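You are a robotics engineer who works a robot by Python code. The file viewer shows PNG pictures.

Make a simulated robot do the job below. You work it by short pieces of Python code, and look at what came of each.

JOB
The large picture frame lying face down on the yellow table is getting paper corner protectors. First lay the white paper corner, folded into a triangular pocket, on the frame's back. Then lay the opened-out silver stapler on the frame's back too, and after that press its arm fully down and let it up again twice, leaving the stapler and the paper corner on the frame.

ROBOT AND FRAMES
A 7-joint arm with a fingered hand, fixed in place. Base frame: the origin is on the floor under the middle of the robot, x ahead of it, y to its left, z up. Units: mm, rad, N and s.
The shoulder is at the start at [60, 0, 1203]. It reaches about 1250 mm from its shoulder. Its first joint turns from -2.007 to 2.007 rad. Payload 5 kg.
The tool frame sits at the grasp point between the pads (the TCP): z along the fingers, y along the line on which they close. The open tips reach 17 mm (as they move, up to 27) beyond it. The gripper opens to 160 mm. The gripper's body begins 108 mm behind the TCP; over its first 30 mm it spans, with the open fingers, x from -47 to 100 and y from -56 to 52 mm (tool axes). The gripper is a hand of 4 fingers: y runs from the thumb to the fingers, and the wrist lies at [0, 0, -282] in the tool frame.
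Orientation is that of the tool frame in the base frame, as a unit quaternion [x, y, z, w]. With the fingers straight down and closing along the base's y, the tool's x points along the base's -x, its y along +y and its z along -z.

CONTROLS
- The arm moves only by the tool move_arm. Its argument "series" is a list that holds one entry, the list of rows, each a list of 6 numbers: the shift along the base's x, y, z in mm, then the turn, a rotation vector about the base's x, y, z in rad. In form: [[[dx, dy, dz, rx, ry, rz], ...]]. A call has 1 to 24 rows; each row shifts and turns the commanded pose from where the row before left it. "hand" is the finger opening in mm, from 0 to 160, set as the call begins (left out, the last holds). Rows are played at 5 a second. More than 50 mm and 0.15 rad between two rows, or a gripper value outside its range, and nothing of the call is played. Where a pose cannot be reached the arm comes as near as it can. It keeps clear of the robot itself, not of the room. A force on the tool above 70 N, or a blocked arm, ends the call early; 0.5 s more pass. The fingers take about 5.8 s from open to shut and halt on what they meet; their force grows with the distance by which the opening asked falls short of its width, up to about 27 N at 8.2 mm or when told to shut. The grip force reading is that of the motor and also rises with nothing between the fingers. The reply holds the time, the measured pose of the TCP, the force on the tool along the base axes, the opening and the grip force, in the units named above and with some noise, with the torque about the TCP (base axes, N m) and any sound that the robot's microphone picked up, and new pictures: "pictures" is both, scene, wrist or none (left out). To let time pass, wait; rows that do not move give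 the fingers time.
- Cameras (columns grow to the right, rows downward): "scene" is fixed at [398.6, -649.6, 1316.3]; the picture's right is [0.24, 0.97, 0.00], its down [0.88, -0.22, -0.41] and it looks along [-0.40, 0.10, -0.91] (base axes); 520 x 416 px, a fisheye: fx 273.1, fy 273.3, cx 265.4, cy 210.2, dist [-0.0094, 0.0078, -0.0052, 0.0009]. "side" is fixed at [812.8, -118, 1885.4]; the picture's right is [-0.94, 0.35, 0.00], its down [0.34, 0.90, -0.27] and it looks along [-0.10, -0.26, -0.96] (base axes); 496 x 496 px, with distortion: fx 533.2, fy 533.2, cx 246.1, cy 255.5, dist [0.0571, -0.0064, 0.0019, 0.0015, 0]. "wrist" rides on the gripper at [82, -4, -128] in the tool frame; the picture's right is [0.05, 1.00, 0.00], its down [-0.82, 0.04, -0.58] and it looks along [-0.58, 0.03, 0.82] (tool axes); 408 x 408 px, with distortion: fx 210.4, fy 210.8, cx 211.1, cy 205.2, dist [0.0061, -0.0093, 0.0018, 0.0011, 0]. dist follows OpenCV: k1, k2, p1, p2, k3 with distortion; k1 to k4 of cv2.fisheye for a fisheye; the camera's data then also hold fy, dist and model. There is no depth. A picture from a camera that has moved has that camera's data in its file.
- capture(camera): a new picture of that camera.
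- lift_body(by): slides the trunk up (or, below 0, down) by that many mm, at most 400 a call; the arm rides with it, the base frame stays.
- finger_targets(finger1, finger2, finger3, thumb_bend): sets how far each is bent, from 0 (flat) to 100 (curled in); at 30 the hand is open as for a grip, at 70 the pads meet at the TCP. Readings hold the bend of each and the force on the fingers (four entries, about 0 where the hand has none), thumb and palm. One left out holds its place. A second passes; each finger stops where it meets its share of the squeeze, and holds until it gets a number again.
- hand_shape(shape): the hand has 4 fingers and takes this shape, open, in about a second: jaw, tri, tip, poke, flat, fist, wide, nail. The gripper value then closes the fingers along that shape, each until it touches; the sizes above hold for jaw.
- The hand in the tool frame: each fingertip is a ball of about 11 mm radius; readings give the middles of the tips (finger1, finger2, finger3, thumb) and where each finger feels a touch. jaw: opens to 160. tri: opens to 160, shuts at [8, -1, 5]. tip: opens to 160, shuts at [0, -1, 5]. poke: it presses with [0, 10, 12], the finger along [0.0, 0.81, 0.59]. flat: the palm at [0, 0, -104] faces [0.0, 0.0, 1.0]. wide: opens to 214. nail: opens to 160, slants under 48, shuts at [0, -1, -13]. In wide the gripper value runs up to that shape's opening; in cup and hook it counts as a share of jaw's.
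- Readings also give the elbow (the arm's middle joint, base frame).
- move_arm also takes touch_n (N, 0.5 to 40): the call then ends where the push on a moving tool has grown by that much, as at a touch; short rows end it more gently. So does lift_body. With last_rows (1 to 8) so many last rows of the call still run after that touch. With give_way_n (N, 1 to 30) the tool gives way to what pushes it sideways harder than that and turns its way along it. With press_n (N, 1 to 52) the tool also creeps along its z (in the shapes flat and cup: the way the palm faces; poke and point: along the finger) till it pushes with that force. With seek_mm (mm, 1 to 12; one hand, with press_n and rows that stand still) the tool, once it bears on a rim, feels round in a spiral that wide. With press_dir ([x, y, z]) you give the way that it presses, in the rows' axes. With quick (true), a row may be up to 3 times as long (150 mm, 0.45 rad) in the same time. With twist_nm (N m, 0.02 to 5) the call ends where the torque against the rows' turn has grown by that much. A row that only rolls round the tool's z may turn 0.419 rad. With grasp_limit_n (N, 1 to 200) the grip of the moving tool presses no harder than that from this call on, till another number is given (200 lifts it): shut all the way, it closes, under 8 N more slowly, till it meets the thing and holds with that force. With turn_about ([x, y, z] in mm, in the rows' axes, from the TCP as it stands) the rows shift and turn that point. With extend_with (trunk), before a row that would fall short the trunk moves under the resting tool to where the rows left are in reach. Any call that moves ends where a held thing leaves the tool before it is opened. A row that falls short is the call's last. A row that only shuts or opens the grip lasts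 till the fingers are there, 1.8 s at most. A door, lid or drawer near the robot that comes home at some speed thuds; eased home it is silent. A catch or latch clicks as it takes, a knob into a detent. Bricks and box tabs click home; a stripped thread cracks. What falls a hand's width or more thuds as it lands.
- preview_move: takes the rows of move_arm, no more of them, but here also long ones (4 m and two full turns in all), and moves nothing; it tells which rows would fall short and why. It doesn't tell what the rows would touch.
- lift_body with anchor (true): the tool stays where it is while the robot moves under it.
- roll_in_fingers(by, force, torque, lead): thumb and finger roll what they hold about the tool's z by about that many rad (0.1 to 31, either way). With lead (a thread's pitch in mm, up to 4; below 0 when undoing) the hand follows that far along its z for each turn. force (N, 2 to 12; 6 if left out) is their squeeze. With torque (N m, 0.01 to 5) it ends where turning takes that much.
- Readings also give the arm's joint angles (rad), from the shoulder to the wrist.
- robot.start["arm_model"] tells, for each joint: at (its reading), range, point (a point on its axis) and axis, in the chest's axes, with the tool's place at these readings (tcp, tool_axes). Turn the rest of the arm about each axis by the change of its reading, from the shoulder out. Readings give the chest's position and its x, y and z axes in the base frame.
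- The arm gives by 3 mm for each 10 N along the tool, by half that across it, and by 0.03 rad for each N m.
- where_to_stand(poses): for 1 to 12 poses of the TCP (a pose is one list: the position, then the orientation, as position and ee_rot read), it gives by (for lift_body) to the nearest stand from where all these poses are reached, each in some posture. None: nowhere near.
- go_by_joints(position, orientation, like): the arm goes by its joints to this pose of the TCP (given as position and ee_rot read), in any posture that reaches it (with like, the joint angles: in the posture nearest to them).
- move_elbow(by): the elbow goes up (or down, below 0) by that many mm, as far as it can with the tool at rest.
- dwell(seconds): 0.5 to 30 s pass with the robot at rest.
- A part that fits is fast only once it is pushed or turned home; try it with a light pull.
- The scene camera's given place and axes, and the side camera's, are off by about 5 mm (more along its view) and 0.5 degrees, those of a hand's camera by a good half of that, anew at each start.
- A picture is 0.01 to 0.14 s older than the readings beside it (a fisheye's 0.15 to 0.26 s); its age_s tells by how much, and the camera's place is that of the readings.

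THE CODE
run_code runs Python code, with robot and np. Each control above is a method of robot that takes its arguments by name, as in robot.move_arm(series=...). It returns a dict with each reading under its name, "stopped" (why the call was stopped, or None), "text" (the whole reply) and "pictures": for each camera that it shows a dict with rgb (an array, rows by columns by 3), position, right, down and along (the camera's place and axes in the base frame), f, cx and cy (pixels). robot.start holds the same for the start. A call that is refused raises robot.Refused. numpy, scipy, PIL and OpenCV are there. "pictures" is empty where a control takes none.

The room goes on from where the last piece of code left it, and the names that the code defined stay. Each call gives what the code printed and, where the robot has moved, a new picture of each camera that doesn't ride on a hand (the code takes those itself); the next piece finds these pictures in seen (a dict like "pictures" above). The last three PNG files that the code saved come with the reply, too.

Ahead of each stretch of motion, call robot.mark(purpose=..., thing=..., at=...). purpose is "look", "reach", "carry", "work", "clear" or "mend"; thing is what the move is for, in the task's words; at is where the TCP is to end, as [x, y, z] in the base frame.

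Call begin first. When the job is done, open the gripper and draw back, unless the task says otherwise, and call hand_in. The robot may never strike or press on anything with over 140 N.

Request:
begin()

```text
The code runs in /workdir/runs/start0.
time_s: 0.0
position: [270.0, -583.5, 1007.6]
ee_rot: [0.0, 1.0, 0.0, 0.0]
contact_force: [0.0, 0.2, 0.1]
wrist_torque: [0.01, -0.01, -0.01]
gripper_width: 160.3
grasp_force: 0.0
shape: jaw
bend: [30.0, 30.0, 30.0, 30.0]
finger forces: [0.0, 0.0, 0.1, 0.1, 0.0, 0.0]
fingertips: [[29.6, 90.1, 7.1], [0.1, 89.9, 7.0], [-29.3, 90.0, 7.2], [-0.4, -92.2, 3.1]]
joint angles: [1.595, 0.576, 0.471, 1.908, -0.374, 0.745, -2.48]
elbow: [71.4, -305.4, 1605.8]
trunk travel left (down, up): [-558.0, 432.0]
chest position: [0.4, -0.4, 1202.2]
chest axes: [[1.0, -0.0002, 0.0], [0.0002, 1.0, 0.0002], [0.0, -0.0002, 1.0]]
at 0 s; pictures: scene, side
```

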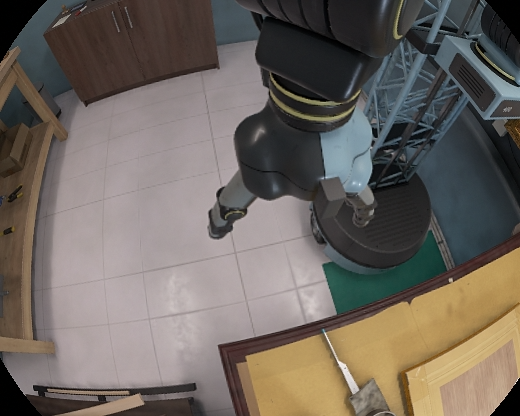

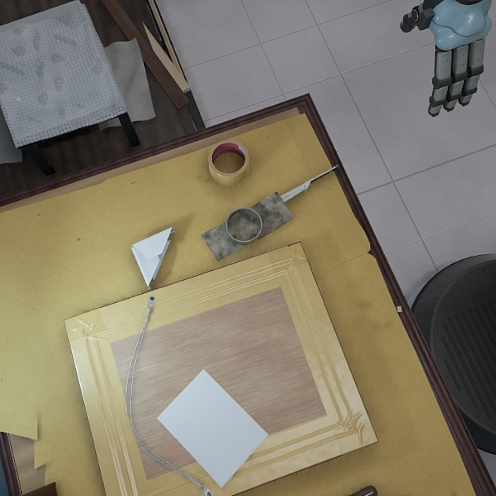

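```python
import cv2, json
from PIL import Image
print(robot.start.keys())
for k,v in robot.start.items():
    if k not in('pictures',): print(k, v)
for c in ['scene','side','wrist']:
    r=robot.capture(camera=c)
    p=r['pictures'][c]
    print(c,{k:v for k,v in p.items() if k!='rgb'})
    Image.fromarray(p['rgb']).resize((p['rgb'].shape[1]*2,p['rgb'].shape[0]*2),Image.LANCZOS).save(c+'.png')
```

```text
dict_keys(['stopped', 'text', 'time_s', 'position', 'ee_rot', 'contact_force', 'wrist_torque', 'gripper_width', 'grasp_force', 'shape', 'bend', 'finger forces', 'fingertips', 'joint angles', 'elbow', 'trunk travel left (down, up)', 'chest position', 'chest axes', 'pictures', 'arm_model'])
stopped None
text time_s: 0.0
position: [270.0, -583.5, 1007.6]
ee_rot: [0.0, 1.0, 0.0, 0.0]
contact_force: [0.0, 0.2, 0.1]
wrist_torque: [0.01, -0.01, -0.01]
gripper_width: 160.3
grasp_force: 0.0
shape: jaw
bend: [30.0, 30.0, 30.0, 30.0]
finger forces: [0.0, 0.0, 0.1, 0.1, 0.0, 0.0]
fingertips: [[29.6, 90.1, 7.1], [0.1, 89.9, 7.0], [-29.3, 90.0, 7.2], [-0.4, -92.2, 3.1]]
joint angles: [1.595, 0.576, 0.471, 1.908, -0.374, 0.745, -2.48]
elbow: [71.4, -305.4, 1605.8]
trunk travel left (down, up): [-558.0, 432.0]
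chest position: [0.4, -0.4, 1202.2]
chest axes: [[1.0, -0.0002, 0.0], [0.0002, 1.0, 0.0002], [0.0, -0.0002, 1.0]]
time_s 0.0
position [270.0, -583.5, 1007.6]
ee_rot [0.0, 1.0, 0.0, 0.0]
contact_force [0.0, 0.2, 0.1]
wrist_torque [0.01, -0.01, -0.01]
gripper_width 160.3
grasp_force 0.0
shape jaw
bend [30.0, 30.0, 30.0, 30.0]
finger forces [0.0, 0.0, 0.1, 0.1, 0.0, 0.0]
fingertips [[29.6, 90.1, 7.1], [0.1, 89.9, 7.0], [-29.3, 90.0, 7.2], [-0.4, -92.2, 3.1]]
joint angles [1.595, 0.576, 0.471, 1.908, -0.374, 0.745, -2.48]
elbow [71.4, -305.4, 1605.8]
trunk travel left (down, up) [-558.0, 432.0]
chest position [0.4, -0.4, 1202.2]
chest axes [[1.0, -0.0002, 0.0], [0.0002, 1.0, 0.0002], [0.0, -0.0002, 1.0]]
arm_model {'at': [1.59506, 0.57544, 0.47194, 1.90782, -0.37367, 0.74526, -2.48064], 'range': [[-1.95477, 1.95477], [-0.31416, 2.70526], [-2.56563, 2.56563], [0.03491, 2.56563], [-2.86234, 2.86234], [-2.00713, 2.00713], [-3.00197, 3.00197]], 'point': [[60.0, 0.2, -99.9], [60.0, 0.2, 0.1], [58.0, -81.2, 125.7], [72.3, -304.0, 398.0], [139.3, -416.0, 316.9], [269.7, -583.9, 86.7], [269.7, -583.9, 16.7]], 'axis': [[0.0, -0.0002, -1.0], [0.9997, -0.0243, 0.0], [-0.0132, -0.5439, 0.839], [0.8997, 0.3597, 0.2473], [0.4162, -0.5356, -0.7348], [0.7895, 0.6138, -0.0003], [-0.0001, -0.0003, -1.0]], 'slides': [False, False, False, False, False, False, False], 'tcp': [269.7, -583.9, -195.1], 'tool_axes': [[-1.0, 0.0001, 0.0001], [0.0001, 1.0, -0.0003], [-0.0001, -0.0003, -1.0]]}
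scene {'position': array([ 398.6, -649.6, 1316.3]), 'right': array([0.2375, 0.9714, 0.    ]), 'down': array([ 0.8838, -0.2161, -0.415 ]), 'along': array([-0.4032,  0.0986, -0.9098]), 'f': 273.1, 'cx': 265.4, 'cy': 210.2, 'fy': 273.3, 'dist': array([-0.0094,  0.0078, -0.0052,  0.0009]), 'model': 'fisheye', 'age_s': 0.21}
side {'position': array([ 812.8, -118. , 1885.4]), 'right': array([-0.9353,  0.3539,  0.    ]), 'down': array([ 0.3403,  0.8994, -0.2744]), 'along': array([-0.0971, -0.2566, -0.9616]), 'f': 533.2, 'cx': 246.1, 'cy': 255.5, 'fy': 533.2, 'dist': array([ 0.0571, -0.0064,  0.0019,  0.0015,  0.    ]), 'model': 'radial', 'age_s': 0.028}
wrist {'position': array([ 190. , -588.6, 1136.3]), 'right': array([-0.0526,  0.9986, -0.0011]), 'down': array([0.8157, 0.0436, 0.5768]), 'along': array([ 0.5761,  0.0295, -0.8168]), 'f': 210.4, 'cx': 211.1, 'cy': 205.2, 'fy': 210.8, 'dist': array([ 0.0061, -0.0093,  0.0018,  0.0011,  0.    ]), 'model': 'radial', 'age_s': 0.041}
at 0 s; pictures: scene.png, side.png, wrist.png
```

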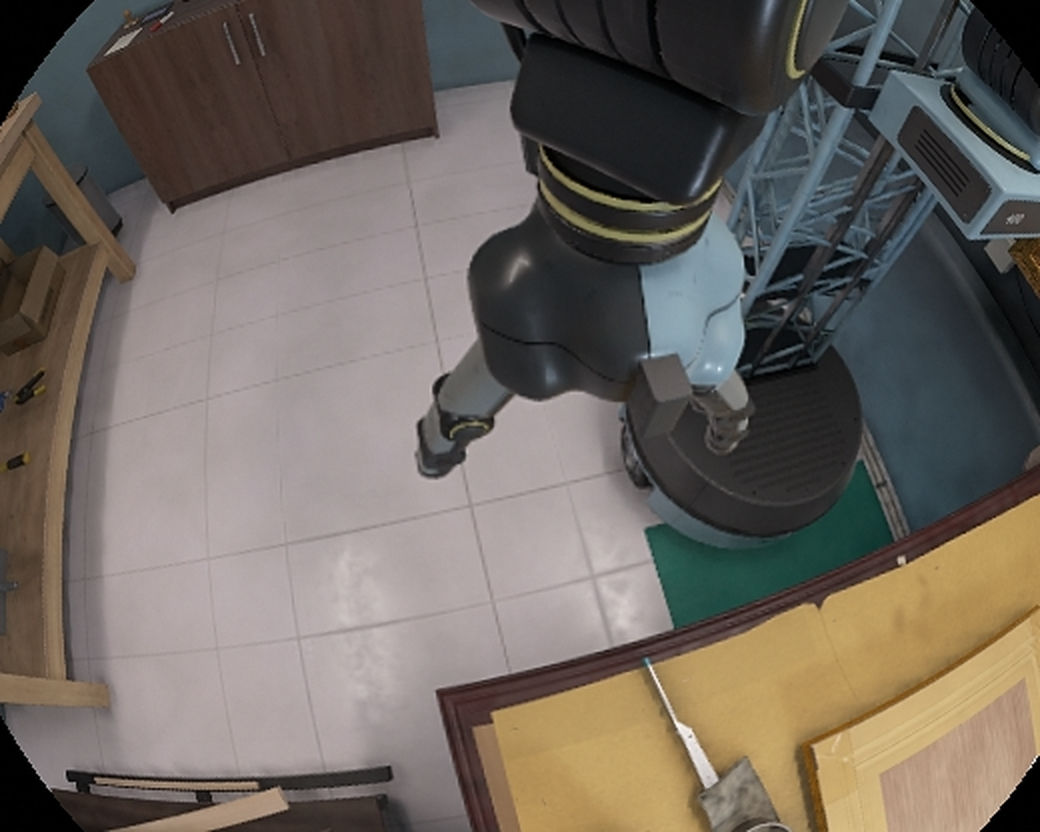

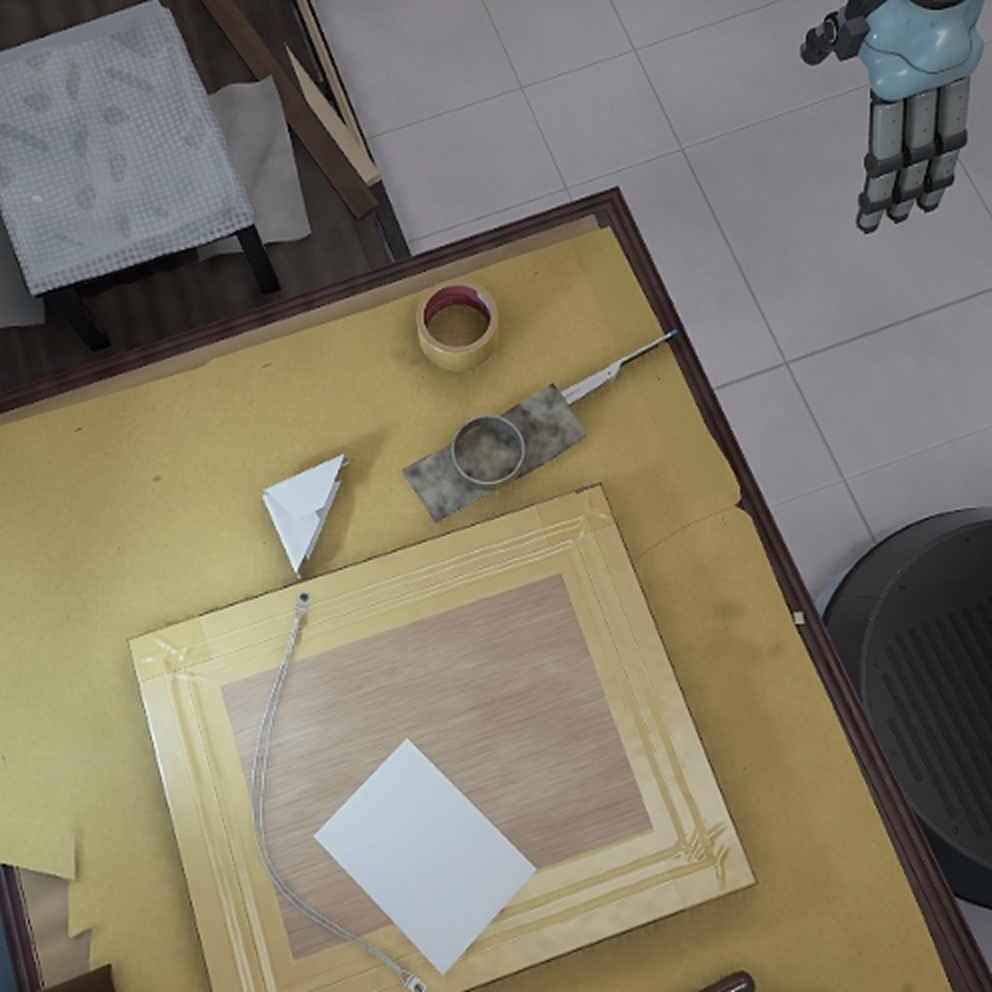

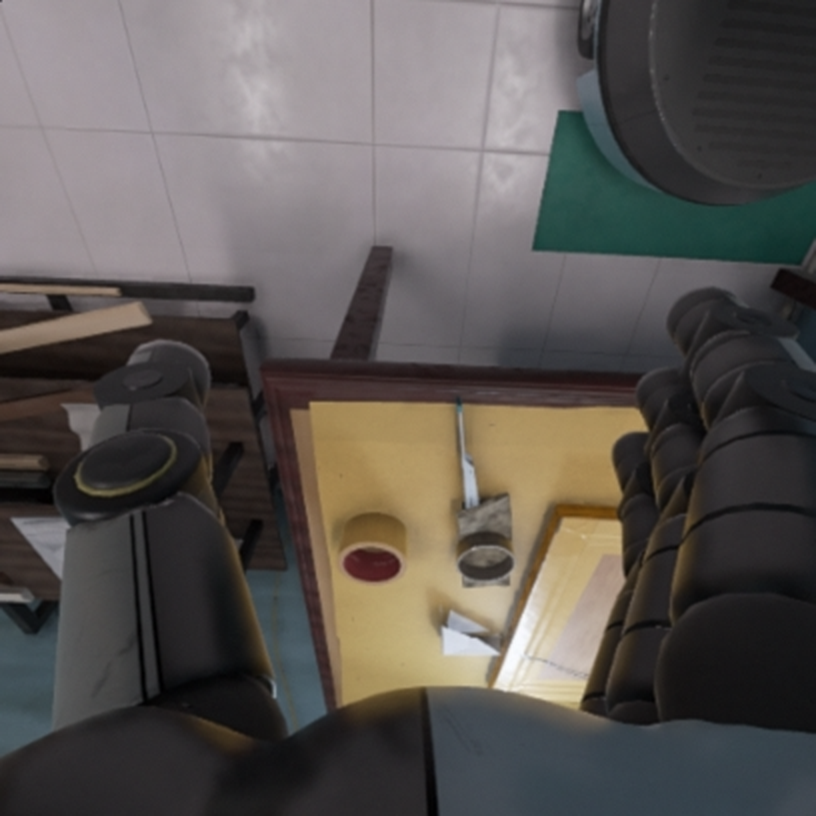

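```python
def cap(c,n=6):
    ims=[]
    for i in range(n):
        p=robot.capture(camera=c)['pictures'][c]
        ims.append(p['rgb'].astype(np.float32))
    p=dict(p); p['rgb']=np.clip(np.mean(ims,0),0,255).astype(np.uint8)
    return p
def crop(p,box,s,name,grid=10):
    x0,y0,x1,y1=box
    im=p['rgb'][y0:y1,x0:x1]
    im=cv2.resize(im,None,fx=s,fy=s,interpolation=cv2.INTER_CUBIC).copy()
    if grid:
        for x in range((x0//grid+1)*grid,x1,grid):
            X=int((x-x0+0.5)*s); cv2.line(im,(X,0),(X,6),(255,0,0),1); cv2.putText(im,str(x),(X-12,18),0,0.35,(255,0,0),1)
        for y in range((y0//grid+1)*grid,y1,grid):
            Y=int((y-y0+0.5)*s); cv2.line(im,(0,Y),(6,Y),(255,0,0),1); cv2.putText(im,str(y),(8,Y+4),0,0.35,(255,0,0),1)
    Image.fromarray(im).save(name)
    return im
def ray(p,u,v):
    K=np.array([[p['f'],0,p['cx']],[0,p.get('fy',p['f']),p['cy']],[0,0,1]])
    pt=np.array([[[u,v]]],float)
    if p.get('model')=='fisheye':
        n=cv2.fisheye.undistortPoints(pt,K,np.array(p['dist']))[0,0]
    else:
        n=cv2.undistortPoints(pt,K,np.array(p['dist']))[0,0]
    d=n[0]*np.array(p['right'])+n[1]*np.array(p['down'])+np.array(p['along'])
    return np.array(p['position'],float),d/np.linalg.norm(d)
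def onz(p,u,v,z):
    o,d=ray(p,u,v); return o+d*(z-o[2])/d[2]
def tri(obs):
    A=np.zeros((3,3));b=np.zeros(3);rs=[]
    for p,u,v in obs:
        o,d=ray(p,u,v);M=np.eye(3)-np.outer(d,d);A+=M;b+=M@o;rs.append((o,M))
    X=np.linalg.solve(A,b)
    return X,[round(float(np.linalg.norm(M@(X-o))),1) for o,M in rs]
def proj(p,X):
    X=np.atleast_2d(np.array(X,float))-np.array(p['position'])
    c=np.stack([X@np.array(p['right']),X@np.array(p['down']),X@np.array(p['along'])],1)
    K=np.array([[p['f'],0,p['cx']],[0,p.get('fy',p['f']),p['cy']],[0,0,1]])
    if p.get('model')=='fisheye':
        uv,_=cv2.fisheye.projectPoints(c[None],np.zeros(3),np.zeros(3),K,np.array(p['dist']))
    else:
        uv,_=cv2.projectPoints(c,np.zeros(3),np.zeros(3),K,np.array(p['dist']))
    return uv.reshape(-1,2)
np.set_printoptions(precision=3,suppress=True)
S0=cap('side');C0=cap('scene');W0=cap('wrist')
crop(S0,(260,150,360,220),10,'a.png')
crop(C0,(300,315,400,416),9,'b.png')
crop(W0,(190,185,290,335),7,'c.png')
```

```text
at 0 s; pictures: a.png, b.png, c.png
```

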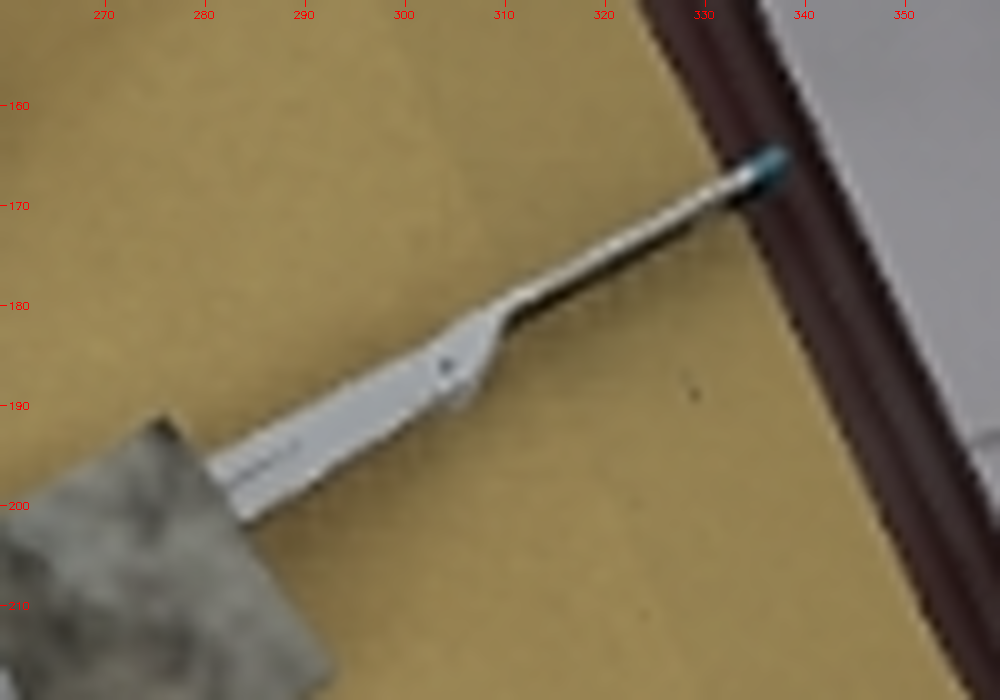

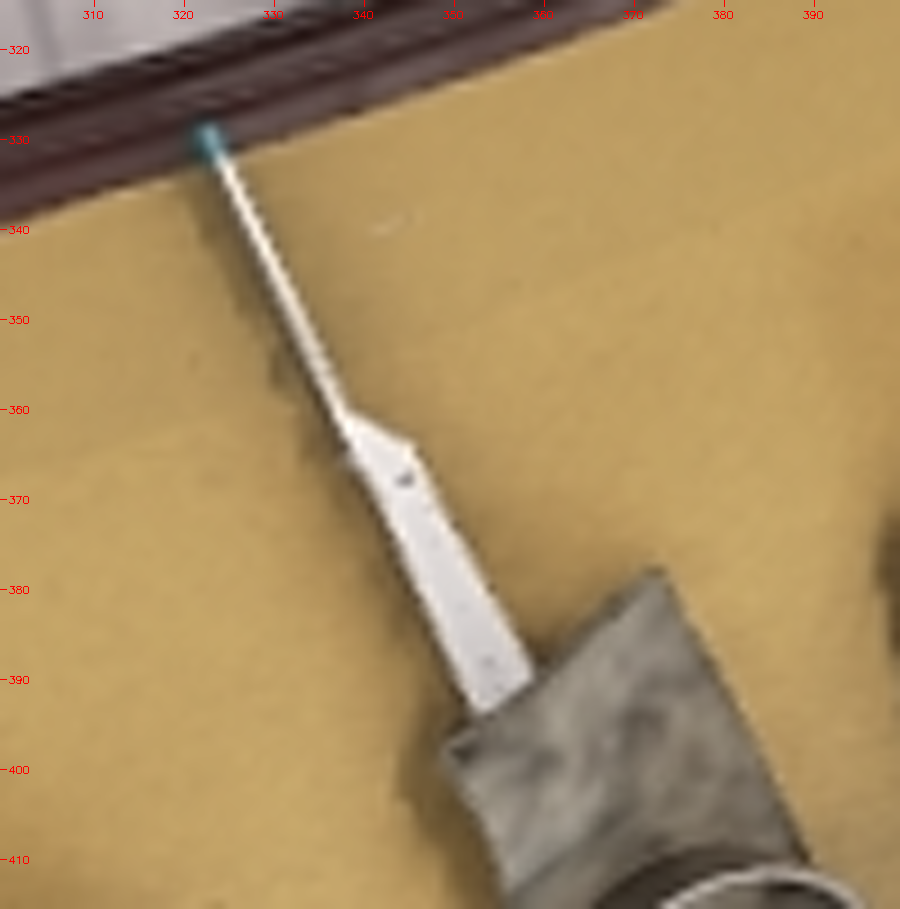

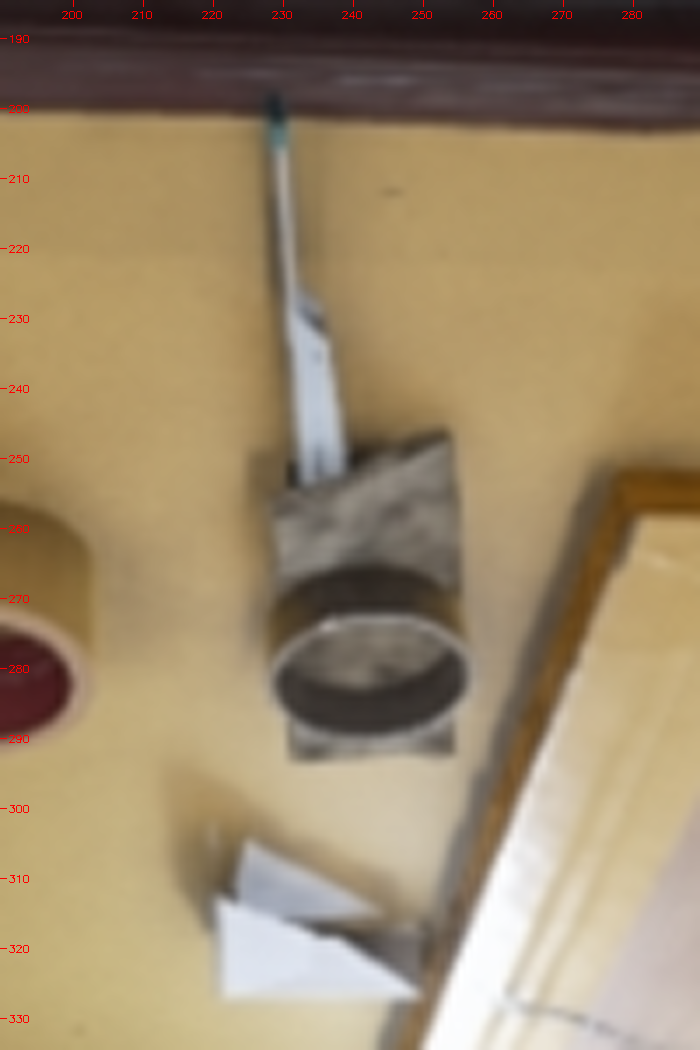

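```python
print('teal',tri([(S0,336.5,165.7),(C0,322.7,330),(W0,229.3,203.5)]))
print('pivot',tri([(S0,304.1,186),(C0,344.5,367.8),(W0,235,235.3)]))
print('plate c1',tri([(S0,276,190.7),(C0,348.6,397.3),(W0,228.3,255.5)]))
print('plate c2',tri([(S0,293.3,217),(C0,372.8,377.4),(W0,253.6,246)]))
print('spot',tri([(S0,329,188.7),(W0,245.5,212)]))
print('table corner',tri([(S0,309,93.5),(C0,218.5,345),(W0,130,180)]))
print('frame corner',tri([(S0,300.3,242),(C0,406,373),(W0,281,258.3)]))
print('yellow corner',tri([(S0,304.3,113.2),(C0,245.5,355.5),(W0,154.7,200.5)]))
crop(S0,(120,205,200,300),10,'a.png')
crop(S0,(190,180,310,280),8,'b.png')
crop(S0,(50,230,390,496),3,'c.png',grid=20)
```

```text
teal (array([ 435.013, -540.402,  777.363]), [1.3, 3.5, 2.6])
pivot (array([ 522.674, -519.008,  779.11 ]), [0.4, 3.1, 2.8])
plate c1 (array([ 585.885, -528.182,  784.181]), [0.6, 2.3, 2.5])
plate c2 (array([ 569.515, -464.129,  764.403]), [0.7, 2.1, 1.7])
spot (array([ 467.979, -498.101,  762.776]), [0.3, 0.3])
table corner (array([ 412.598, -750.695,  743.488]), [2.1, 3.2, 2.0])
frame corner (array([ 583.045, -398.92 ,  788.57 ]), [1.5, 3.1, 2.1])
yellow corner (array([ 447.244, -698.354,  761.173]), [1.6, 3.1, 2.0])
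at 0 s; pictures: a.png, b.png, c.png
```

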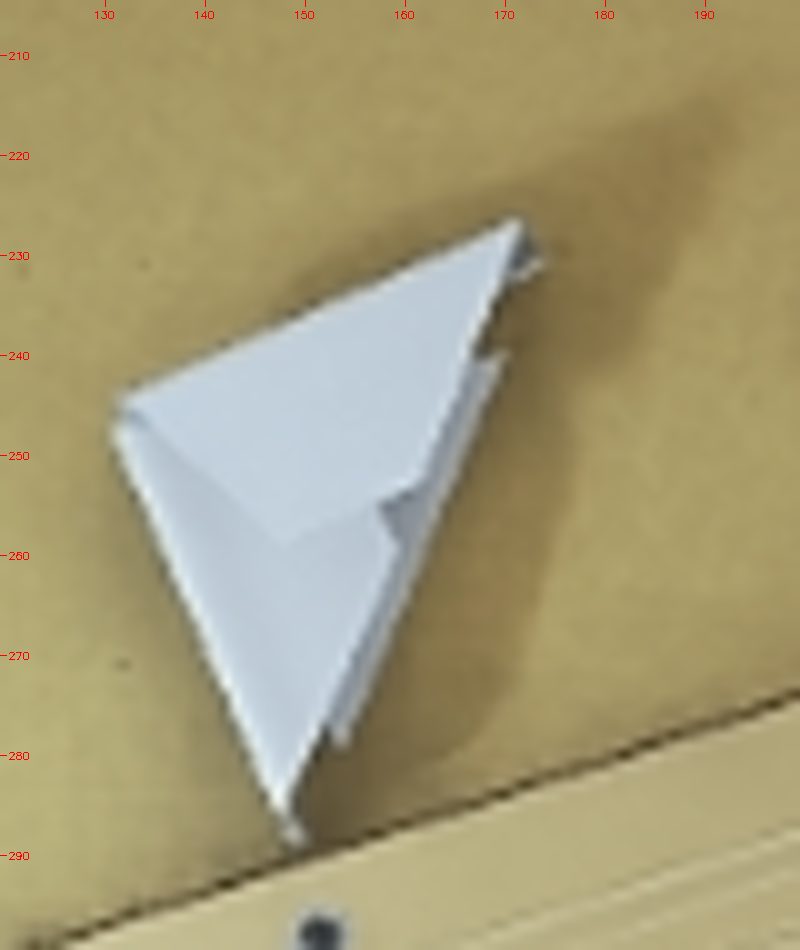

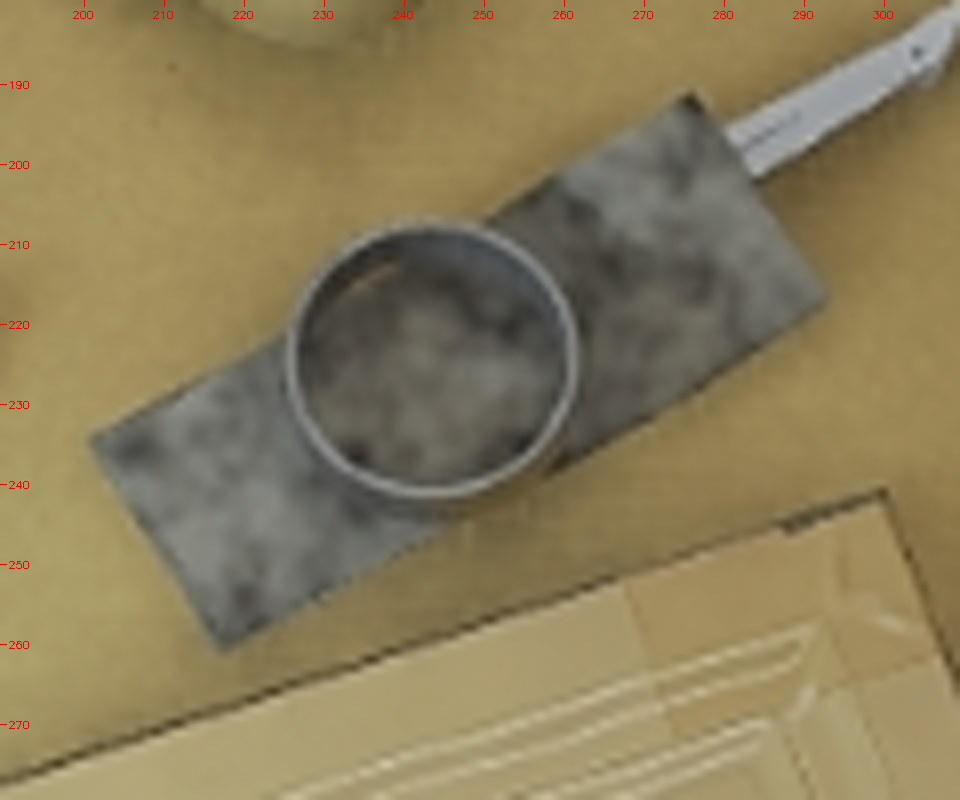

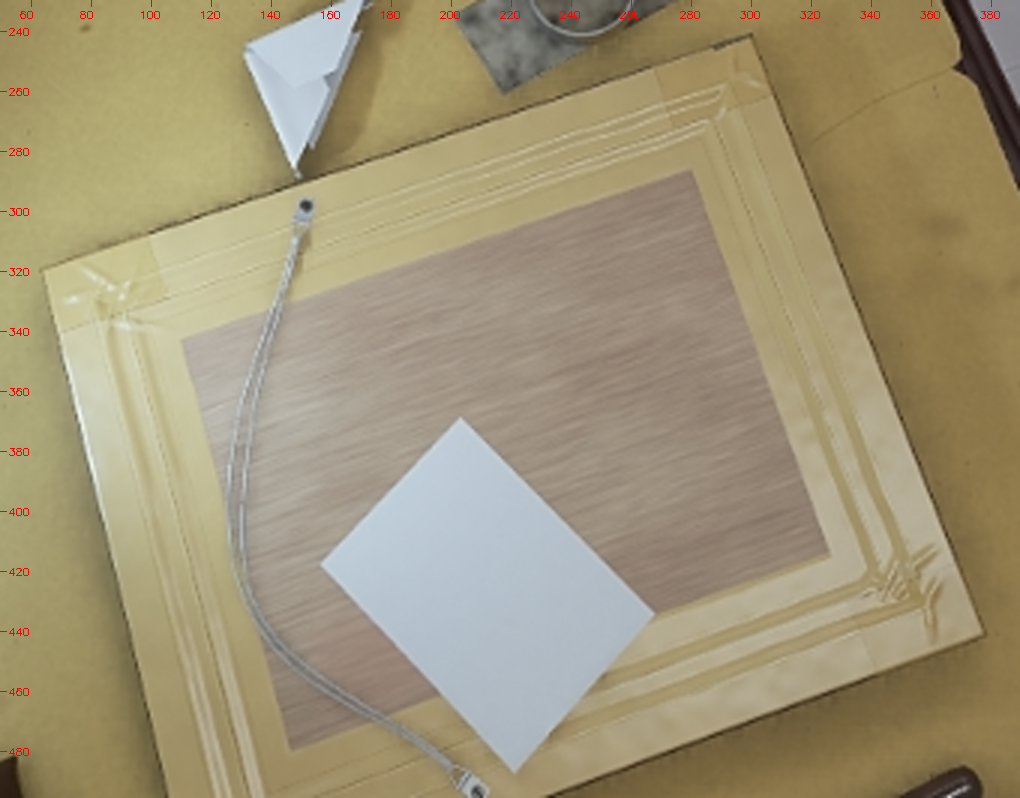

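```python
print('apex',tri([(S0,131,245.5),(W0,221,327)]))
print('tipA top',tri([(S0,171.8,226),(W0,220.3,312.5)]))
print('tipA bot',tri([(S0,174,231),(W0,220.3,303)]))
print('tipB top',tri([(S0,147.5,286.5),(W0,250,326.7)]))
print('tipB bot',tri([(S0,149.5,289),(W0,250,317)]))
print('bot1',tri([(S0,170,239.7),(W0,224.7,304.3)]))
print('bot2',tri([(S0,153.7,279.5),(W0,244.5,315)]))
for n,(u,v) in dict(c1=(300.3,242),c2=(64,320),c3=(377.5,441)).items(): print(n,onz(S0,u,v,788))
for n,(u,v) in dict(i1=(280.5,286.5),i2=(110,343),i3=(326.5,414.5),i4=(146,479),p1=(203.5,369),p2=(156.5,417.5),p3=(221.5,487.5),p4=(268.5,434),hook=(151.5,298),wire=(128,390)).items(): print(n,onz(S0,u,v,782))
print('inner corner',tri([(S0,280.5,286.5),(C0,440,386.5),(W0,301,277)]))
print('ring',tri([(S0,243.5,224),(W0,242.5,281)]))
print('tape',tri([(S0,228.5,158),(W0,186,281.5)]))
print('plate c3',tri([(S0,200.5,234.5),(W0,231,293)]))
print('plate c4',tri([(S0,217.5,261),(W0,254.5,292)]))
crop(C0,(390,290,520,416),7,'b.png')
crop(W0,(240,235,330,360),7,'c.png')
```

```text
apex (array([ 924.726, -517.189,  794.548]), [0.2, 0.2])
tipA top (array([ 829.316, -527.141,  796.789]), [0.0, 0.0])
tipA bot (array([ 829.002, -525.917,  766.493]), [0.2, 0.2])
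tipB top (array([ 919.534, -420.069,  793.225]), [0.6, 0.6])
tipB bot (array([ 918.93 , -418.517,  762.921]), [2.6, 2.6])
bot1 (array([ 843.611, -510.831,  762.239]), [0.3, 0.3])
bot2 (array([ 904.966, -437.525,  762.833]), [0.3, 0.3])
c1 [ 582.095 -397.833  788.   ]
c2 [1101.001 -414.693  788.   ]
c3 [596.878  25.845 788.   ]
i1 [ 657.464 -322.934  782.   ]
i2 [1027.789 -337.097  782.   ]
i3 [668.605 -52.136 782.   ]
i4 [1035.884  -67.016  782.   ]
p1 [ 866.459 -219.82   782.   ]
p2 [ 983.602 -165.155  782.   ]
p3 [906.842  -1.91  782.   ]
p4 [788.739 -58.571 782.   ]
hook [ 920.092 -396.036  782.   ]
wire [1020.645 -235.083  782.   ]
inner corner (array([ 657.85 , -323.822,  783.804]), [1.2, 2.0, 1.7])
ring (array([ 681.774, -478.743,  788.069]), [0.8, 0.8])
tape (array([ 661.213, -628.457,  809.475]), [0.2, 0.2])
plate c3 (array([ 776.682, -497.674,  764.135]), [0.4, 0.4])
plate c4 (array([ 762.63 , -427.383,  766.74 ]), [0.5, 0.5])
at 0 s; pictures: b.png, c.png
```

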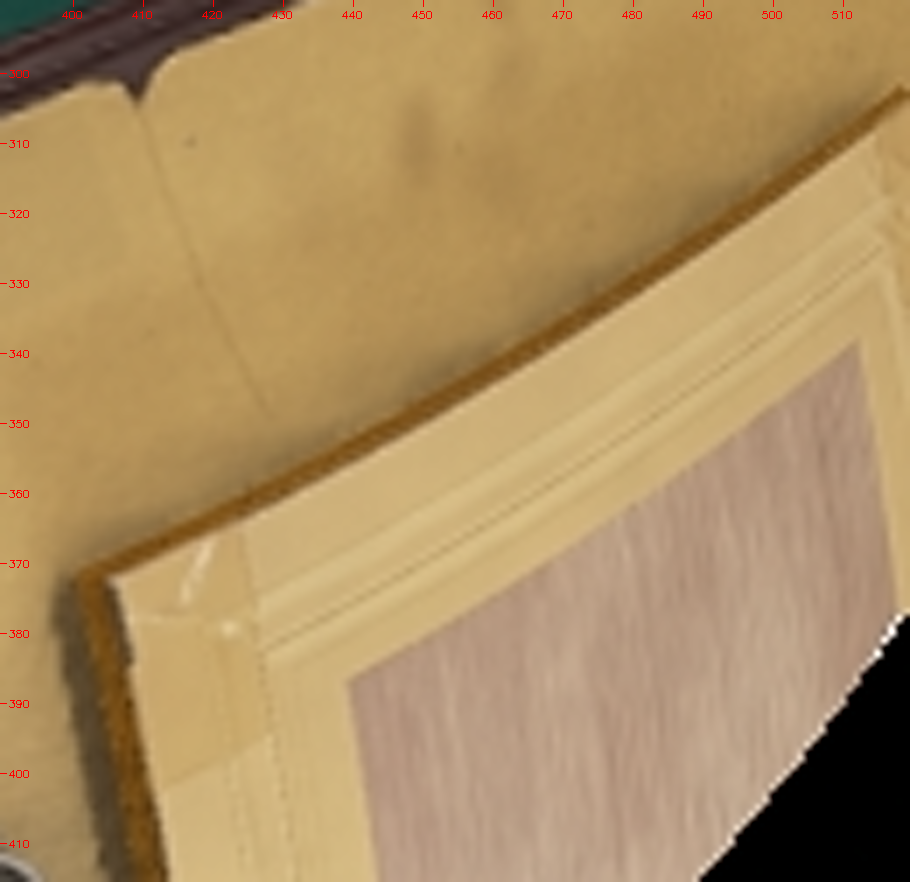

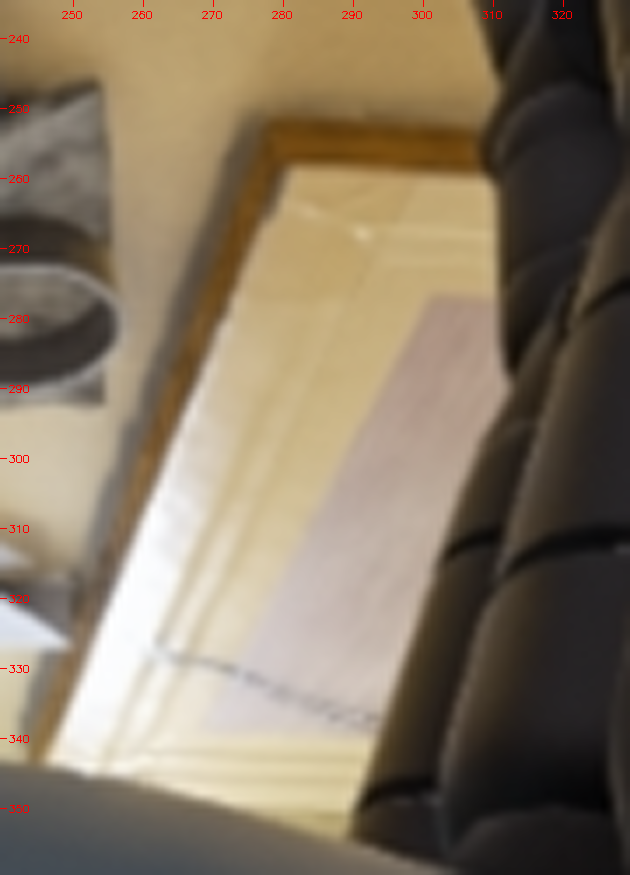

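```python
from scipy.spatial.transform import Rotation as Rot, Slerp
R0=Rot.from_quat([0,1,0,0])
last=robot.start
def Rz(deg): return Rot.from_euler('z',deg,degrees=True)
def state():
    return np.array(last['position'],float),Rot.from_quat(last['ee_rot'])
def rows_to(p0,r0,p1,r1,step=40,rstep=0.12,n=None,ease=True):
    d=np.array(p1,float)-p0; rv=(r1*r0.inv()).as_rotvec()
    if n is None:
        n=max(1,int(np.ceil(max(np.linalg.norm(d)/step,np.linalg.norm(rv)/rstep))))
    w=np.ones(n)
    if ease and n>=3:
        w=np.ones(n+1); w[0]=w[-1]=0.5
    w=w/w.sum()
    return [list(map(float,np.r_[d*k,rv*k])) for k in w]
def show(r,full=False):
    ks=['time_s','position','ee_rot','contact_force','wrist_torque','gripper_width','grasp_force','finger forces','fingertips','joint angles','stopped']
    if full: print(r['text'])
    else: print({k:r.get(k) for k in ks})
def play(rows,**kw):
    global last
    last=robot.move_arm(series=[rows],**kw)
    return last
def goto(p1,r1=None,step=40,rstep=0.12,n=None,ease=True,extra=0,**kw):
    p0,r0=state()
    if r1 is None: r1=r0
    return play(rows_to(p0,r0,p1,r1,step,rstep,n,ease)+[[0]*6]*extra,**kw)
AM=robot.start['arm_model']
def fk(q,chest=np.array([0.4,-0.4,1202.2])):
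    R=Rot.identity(); t=np.zeros(3); pts=[]
    for i in range(7):
        a=np.array(AM['axis'][i]); p=np.array(AM['point'][i])
        pts.append(R.apply(p)+t+chest)
        Ri=Rot.from_rotvec(a/np.linalg.norm(a)*(q[i]-AM['at'][i]))
        t=R.apply(p-Ri.apply(p))+t; R=R*Ri
    return R.apply(AM['tcp'])+t+chest, R*Rot.from_matrix(np.array(AM['tool_axes']).T), np.array(pts)
p0,r0=state()
Rp=Rz(49.5)*R0
rows=rows_to(p0,r0,[899,-495,850],Rp)
print(len(rows))
print(robot.preview_move(series=[rows+[[0,0,-55,0,0,0],[0,0,55,0,0,0],[0,210,0,0,0,0]]])['text'])
```

```text
18
would fall short: row 18, 19, 20 (row 18: the arm is stretched; short by 20.0 mm and 0.017 rad; another posture of the arm reaches the last pose; with extend_with the robot looks for a place from which the rows are in reach)
fingertips at the last pose, as now bent (base frame): [[811.0, -250.0, 843.0], [830.0, -227.0, 843.0], [850.0, -204.0, 843.0], [969.0, -346.0, 846.0]]
at 0 s; pictures: scene, side
```

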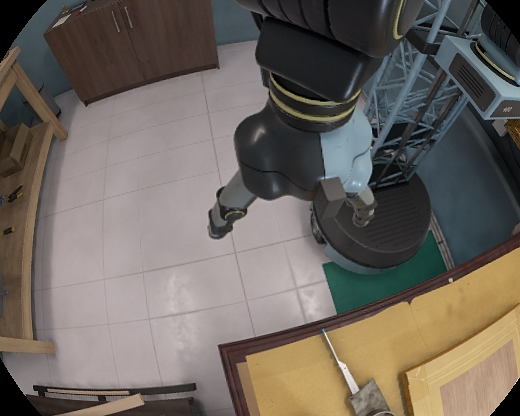

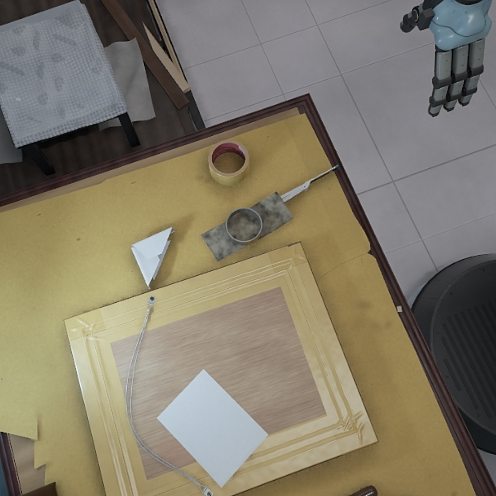

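```python
Rp=Rz(49.5)*R0*Rot.from_euler('x',8,degrees=True)
print(Rp.as_matrix())
assert Rp.apply([0,0,1])[0]>0
sl=Slerp([0,1],Rot.concatenate([R0,Rp]))
p0,r0=state()
A=np.array([480,-535,890.]);B=np.array([620,-510,875.]);C=np.array([888,-486,858.])
rows=rows_to(p0,r0,A,sl(0.3),n=1)+rows_to(A,sl(0.3),B,sl(0.55),n=1)+rows_to(B,sl(0.55),C,Rp,n=1)+rows_to(C,Rp,[898,-494,799],Rp,n=1)
t=robot.preview_move(series=[rows])['text'];print(t)
if 'would fall short' not in t:
    robot.mark(purpose='reach',thing='white paper corner',at=[898,-494,799])
    show(goto(A,sl(0.3)))
    W1=cap('wrist');S1=cap('side',3);st1=last
    crop(W1,(0,0,408,408),2.5,'a.png',20)
```

```text
[[-0.649 -0.753  0.106]
 [-0.76   0.643 -0.09 ]
 [ 0.    -0.139 -0.99 ]]
every row is in reach
fingertips at the last pose, as now bent (base frame): [[811.0, -460.0, 780.0], [831.0, -437.0, 780.0], [850.0, -415.0, 780.0], [967.0, -554.0, 808.0]]
{'time_s': 2.1, 'position': [481.5, -537.3, 890.2], 'ee_rot': [-0.129, 0.991, -0.019, 0.008], 'contact_force': [0.4, -0.4, 0.3], 'wrist_torque': [0.06, -0.01, 0.0], 'gripper_width': 160.3, 'grasp_force': 0.0, 'finger forces': [0.1, 0.0, 0.1, 0.1, 0.1, 0.1], 'fingertips': [[29.0, 89.6, 5.9], [0.0, 90.2, 5.9], [-31.2, 89.9, 6.6], [-0.4, -92.2, 3.1]], 'joint angles': [1.21, 0.819, 0.415, 1.78, -0.543, 0.616, -2.3], 'stopped': None}
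at 2 s; pictures: scene, side, a.png
```

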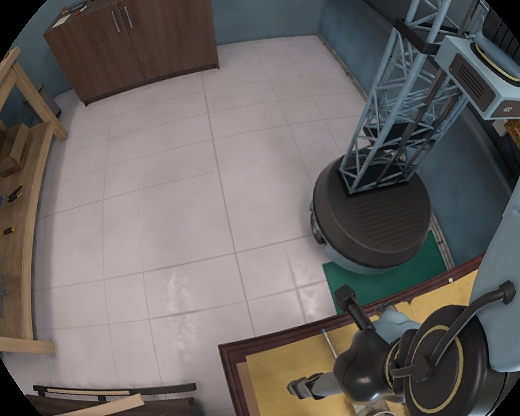

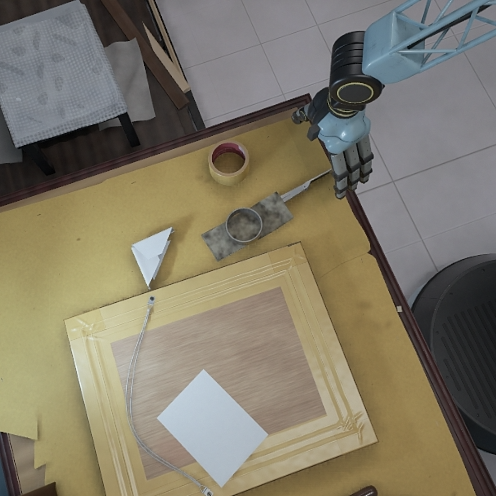

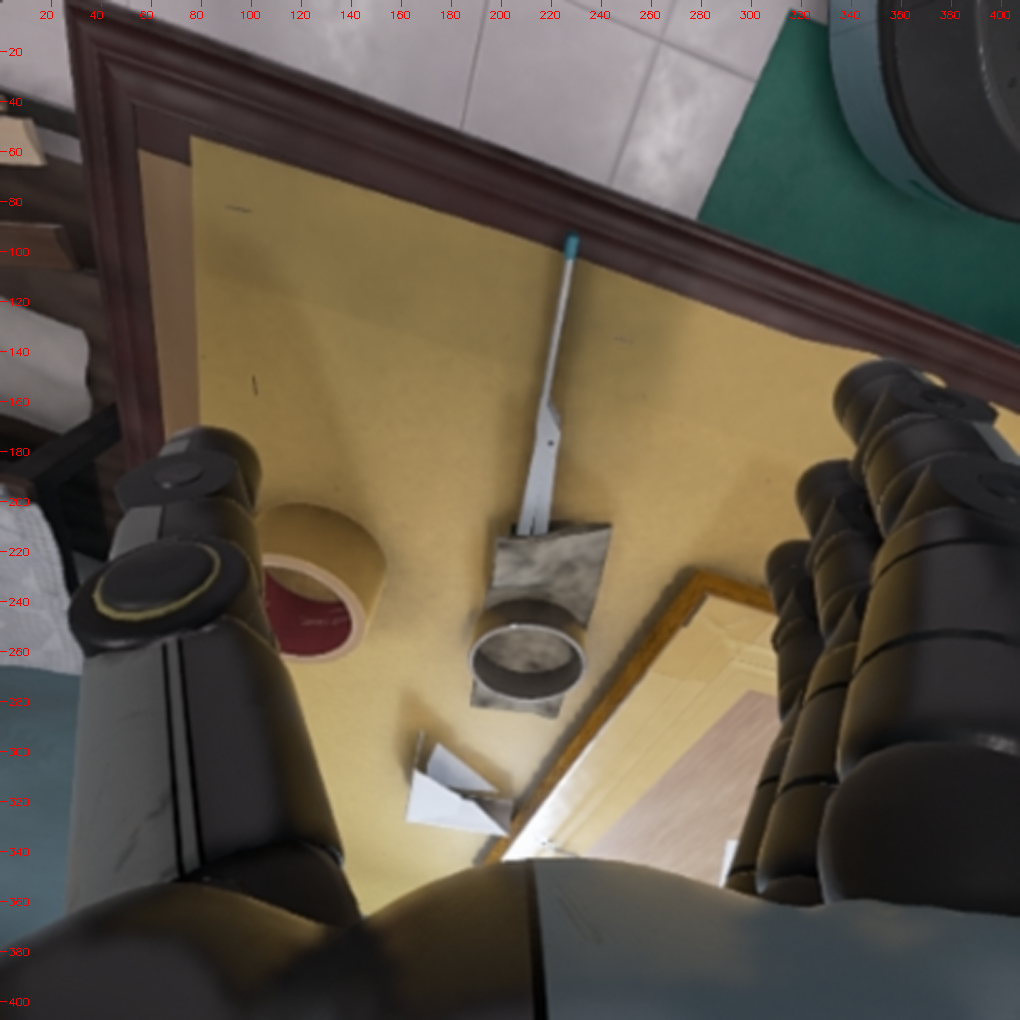

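```python
crop(W1,(180,145,260,245),10,'a.png')
crop(W1,(195,85,255,185),10,'b.png')
crop(S1,(280,80,390,210),7,'c.png')
```

```text
at 2 s; pictures: a.png, b.png, c.png
```

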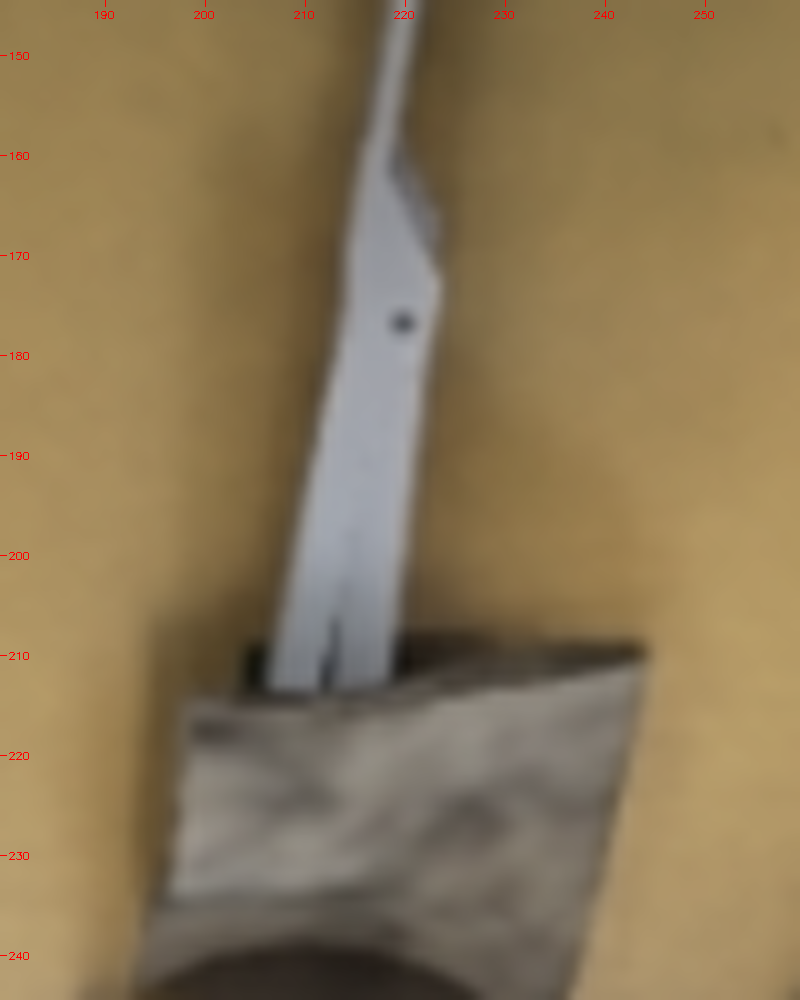

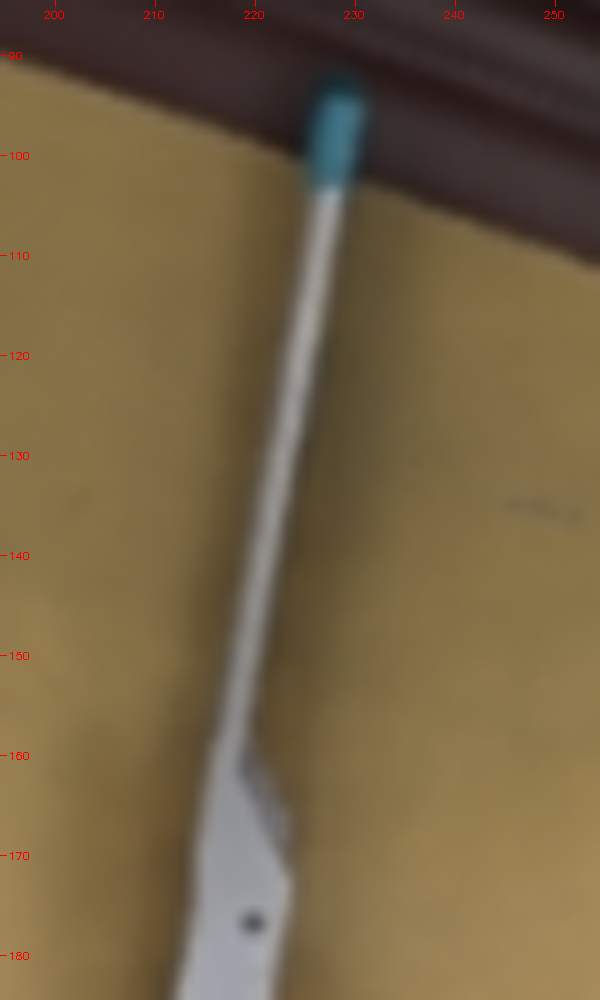

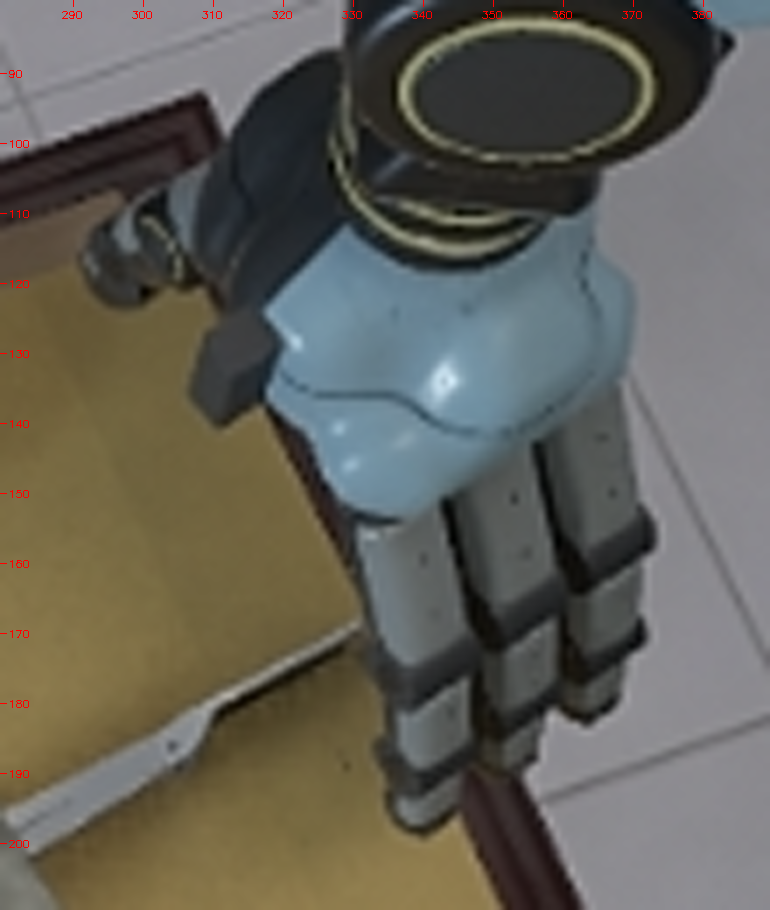

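```python
robot.mark(purpose='reach',thing='white paper corner',at=[898,-494,799])
show(goto(C,Rp,hand=100))
W2=cap('wrist');S2=cap('side',3);st2=last
crop(W2,(0,0,408,408),2.5,'a.png',20)
crop(W2,(130,80,300,280),5,'b.png',10)
```

```text
{'time_s': 5.0, 'position': [887.6, -483.3, 857.9], 'ee_rot': [-0.418, 0.906, -0.063, 0.029], 'contact_force': [0.1, 0.6, 0.3], 'wrist_torque': [0.0, 0.02, 0.0], 'gripper_width': 99.8, 'grasp_force': 0.0, 'finger forces': [0.0, 0.0, 0.1, 0.0, 0.1, 0.0], 'fingertips': [[29.7, 59.2, 6.1], [0.3, 60.3, 6.6], [-29.6, 59.9, 6.1], [-0.1, -62.5, 3.4]], 'joint angles': [0.709, 1.321, 0.541, 0.777, -0.642, 1.026, -2.709], 'stopped': None}
at 5 s; pictures: scene, side, a.png, b.png
```

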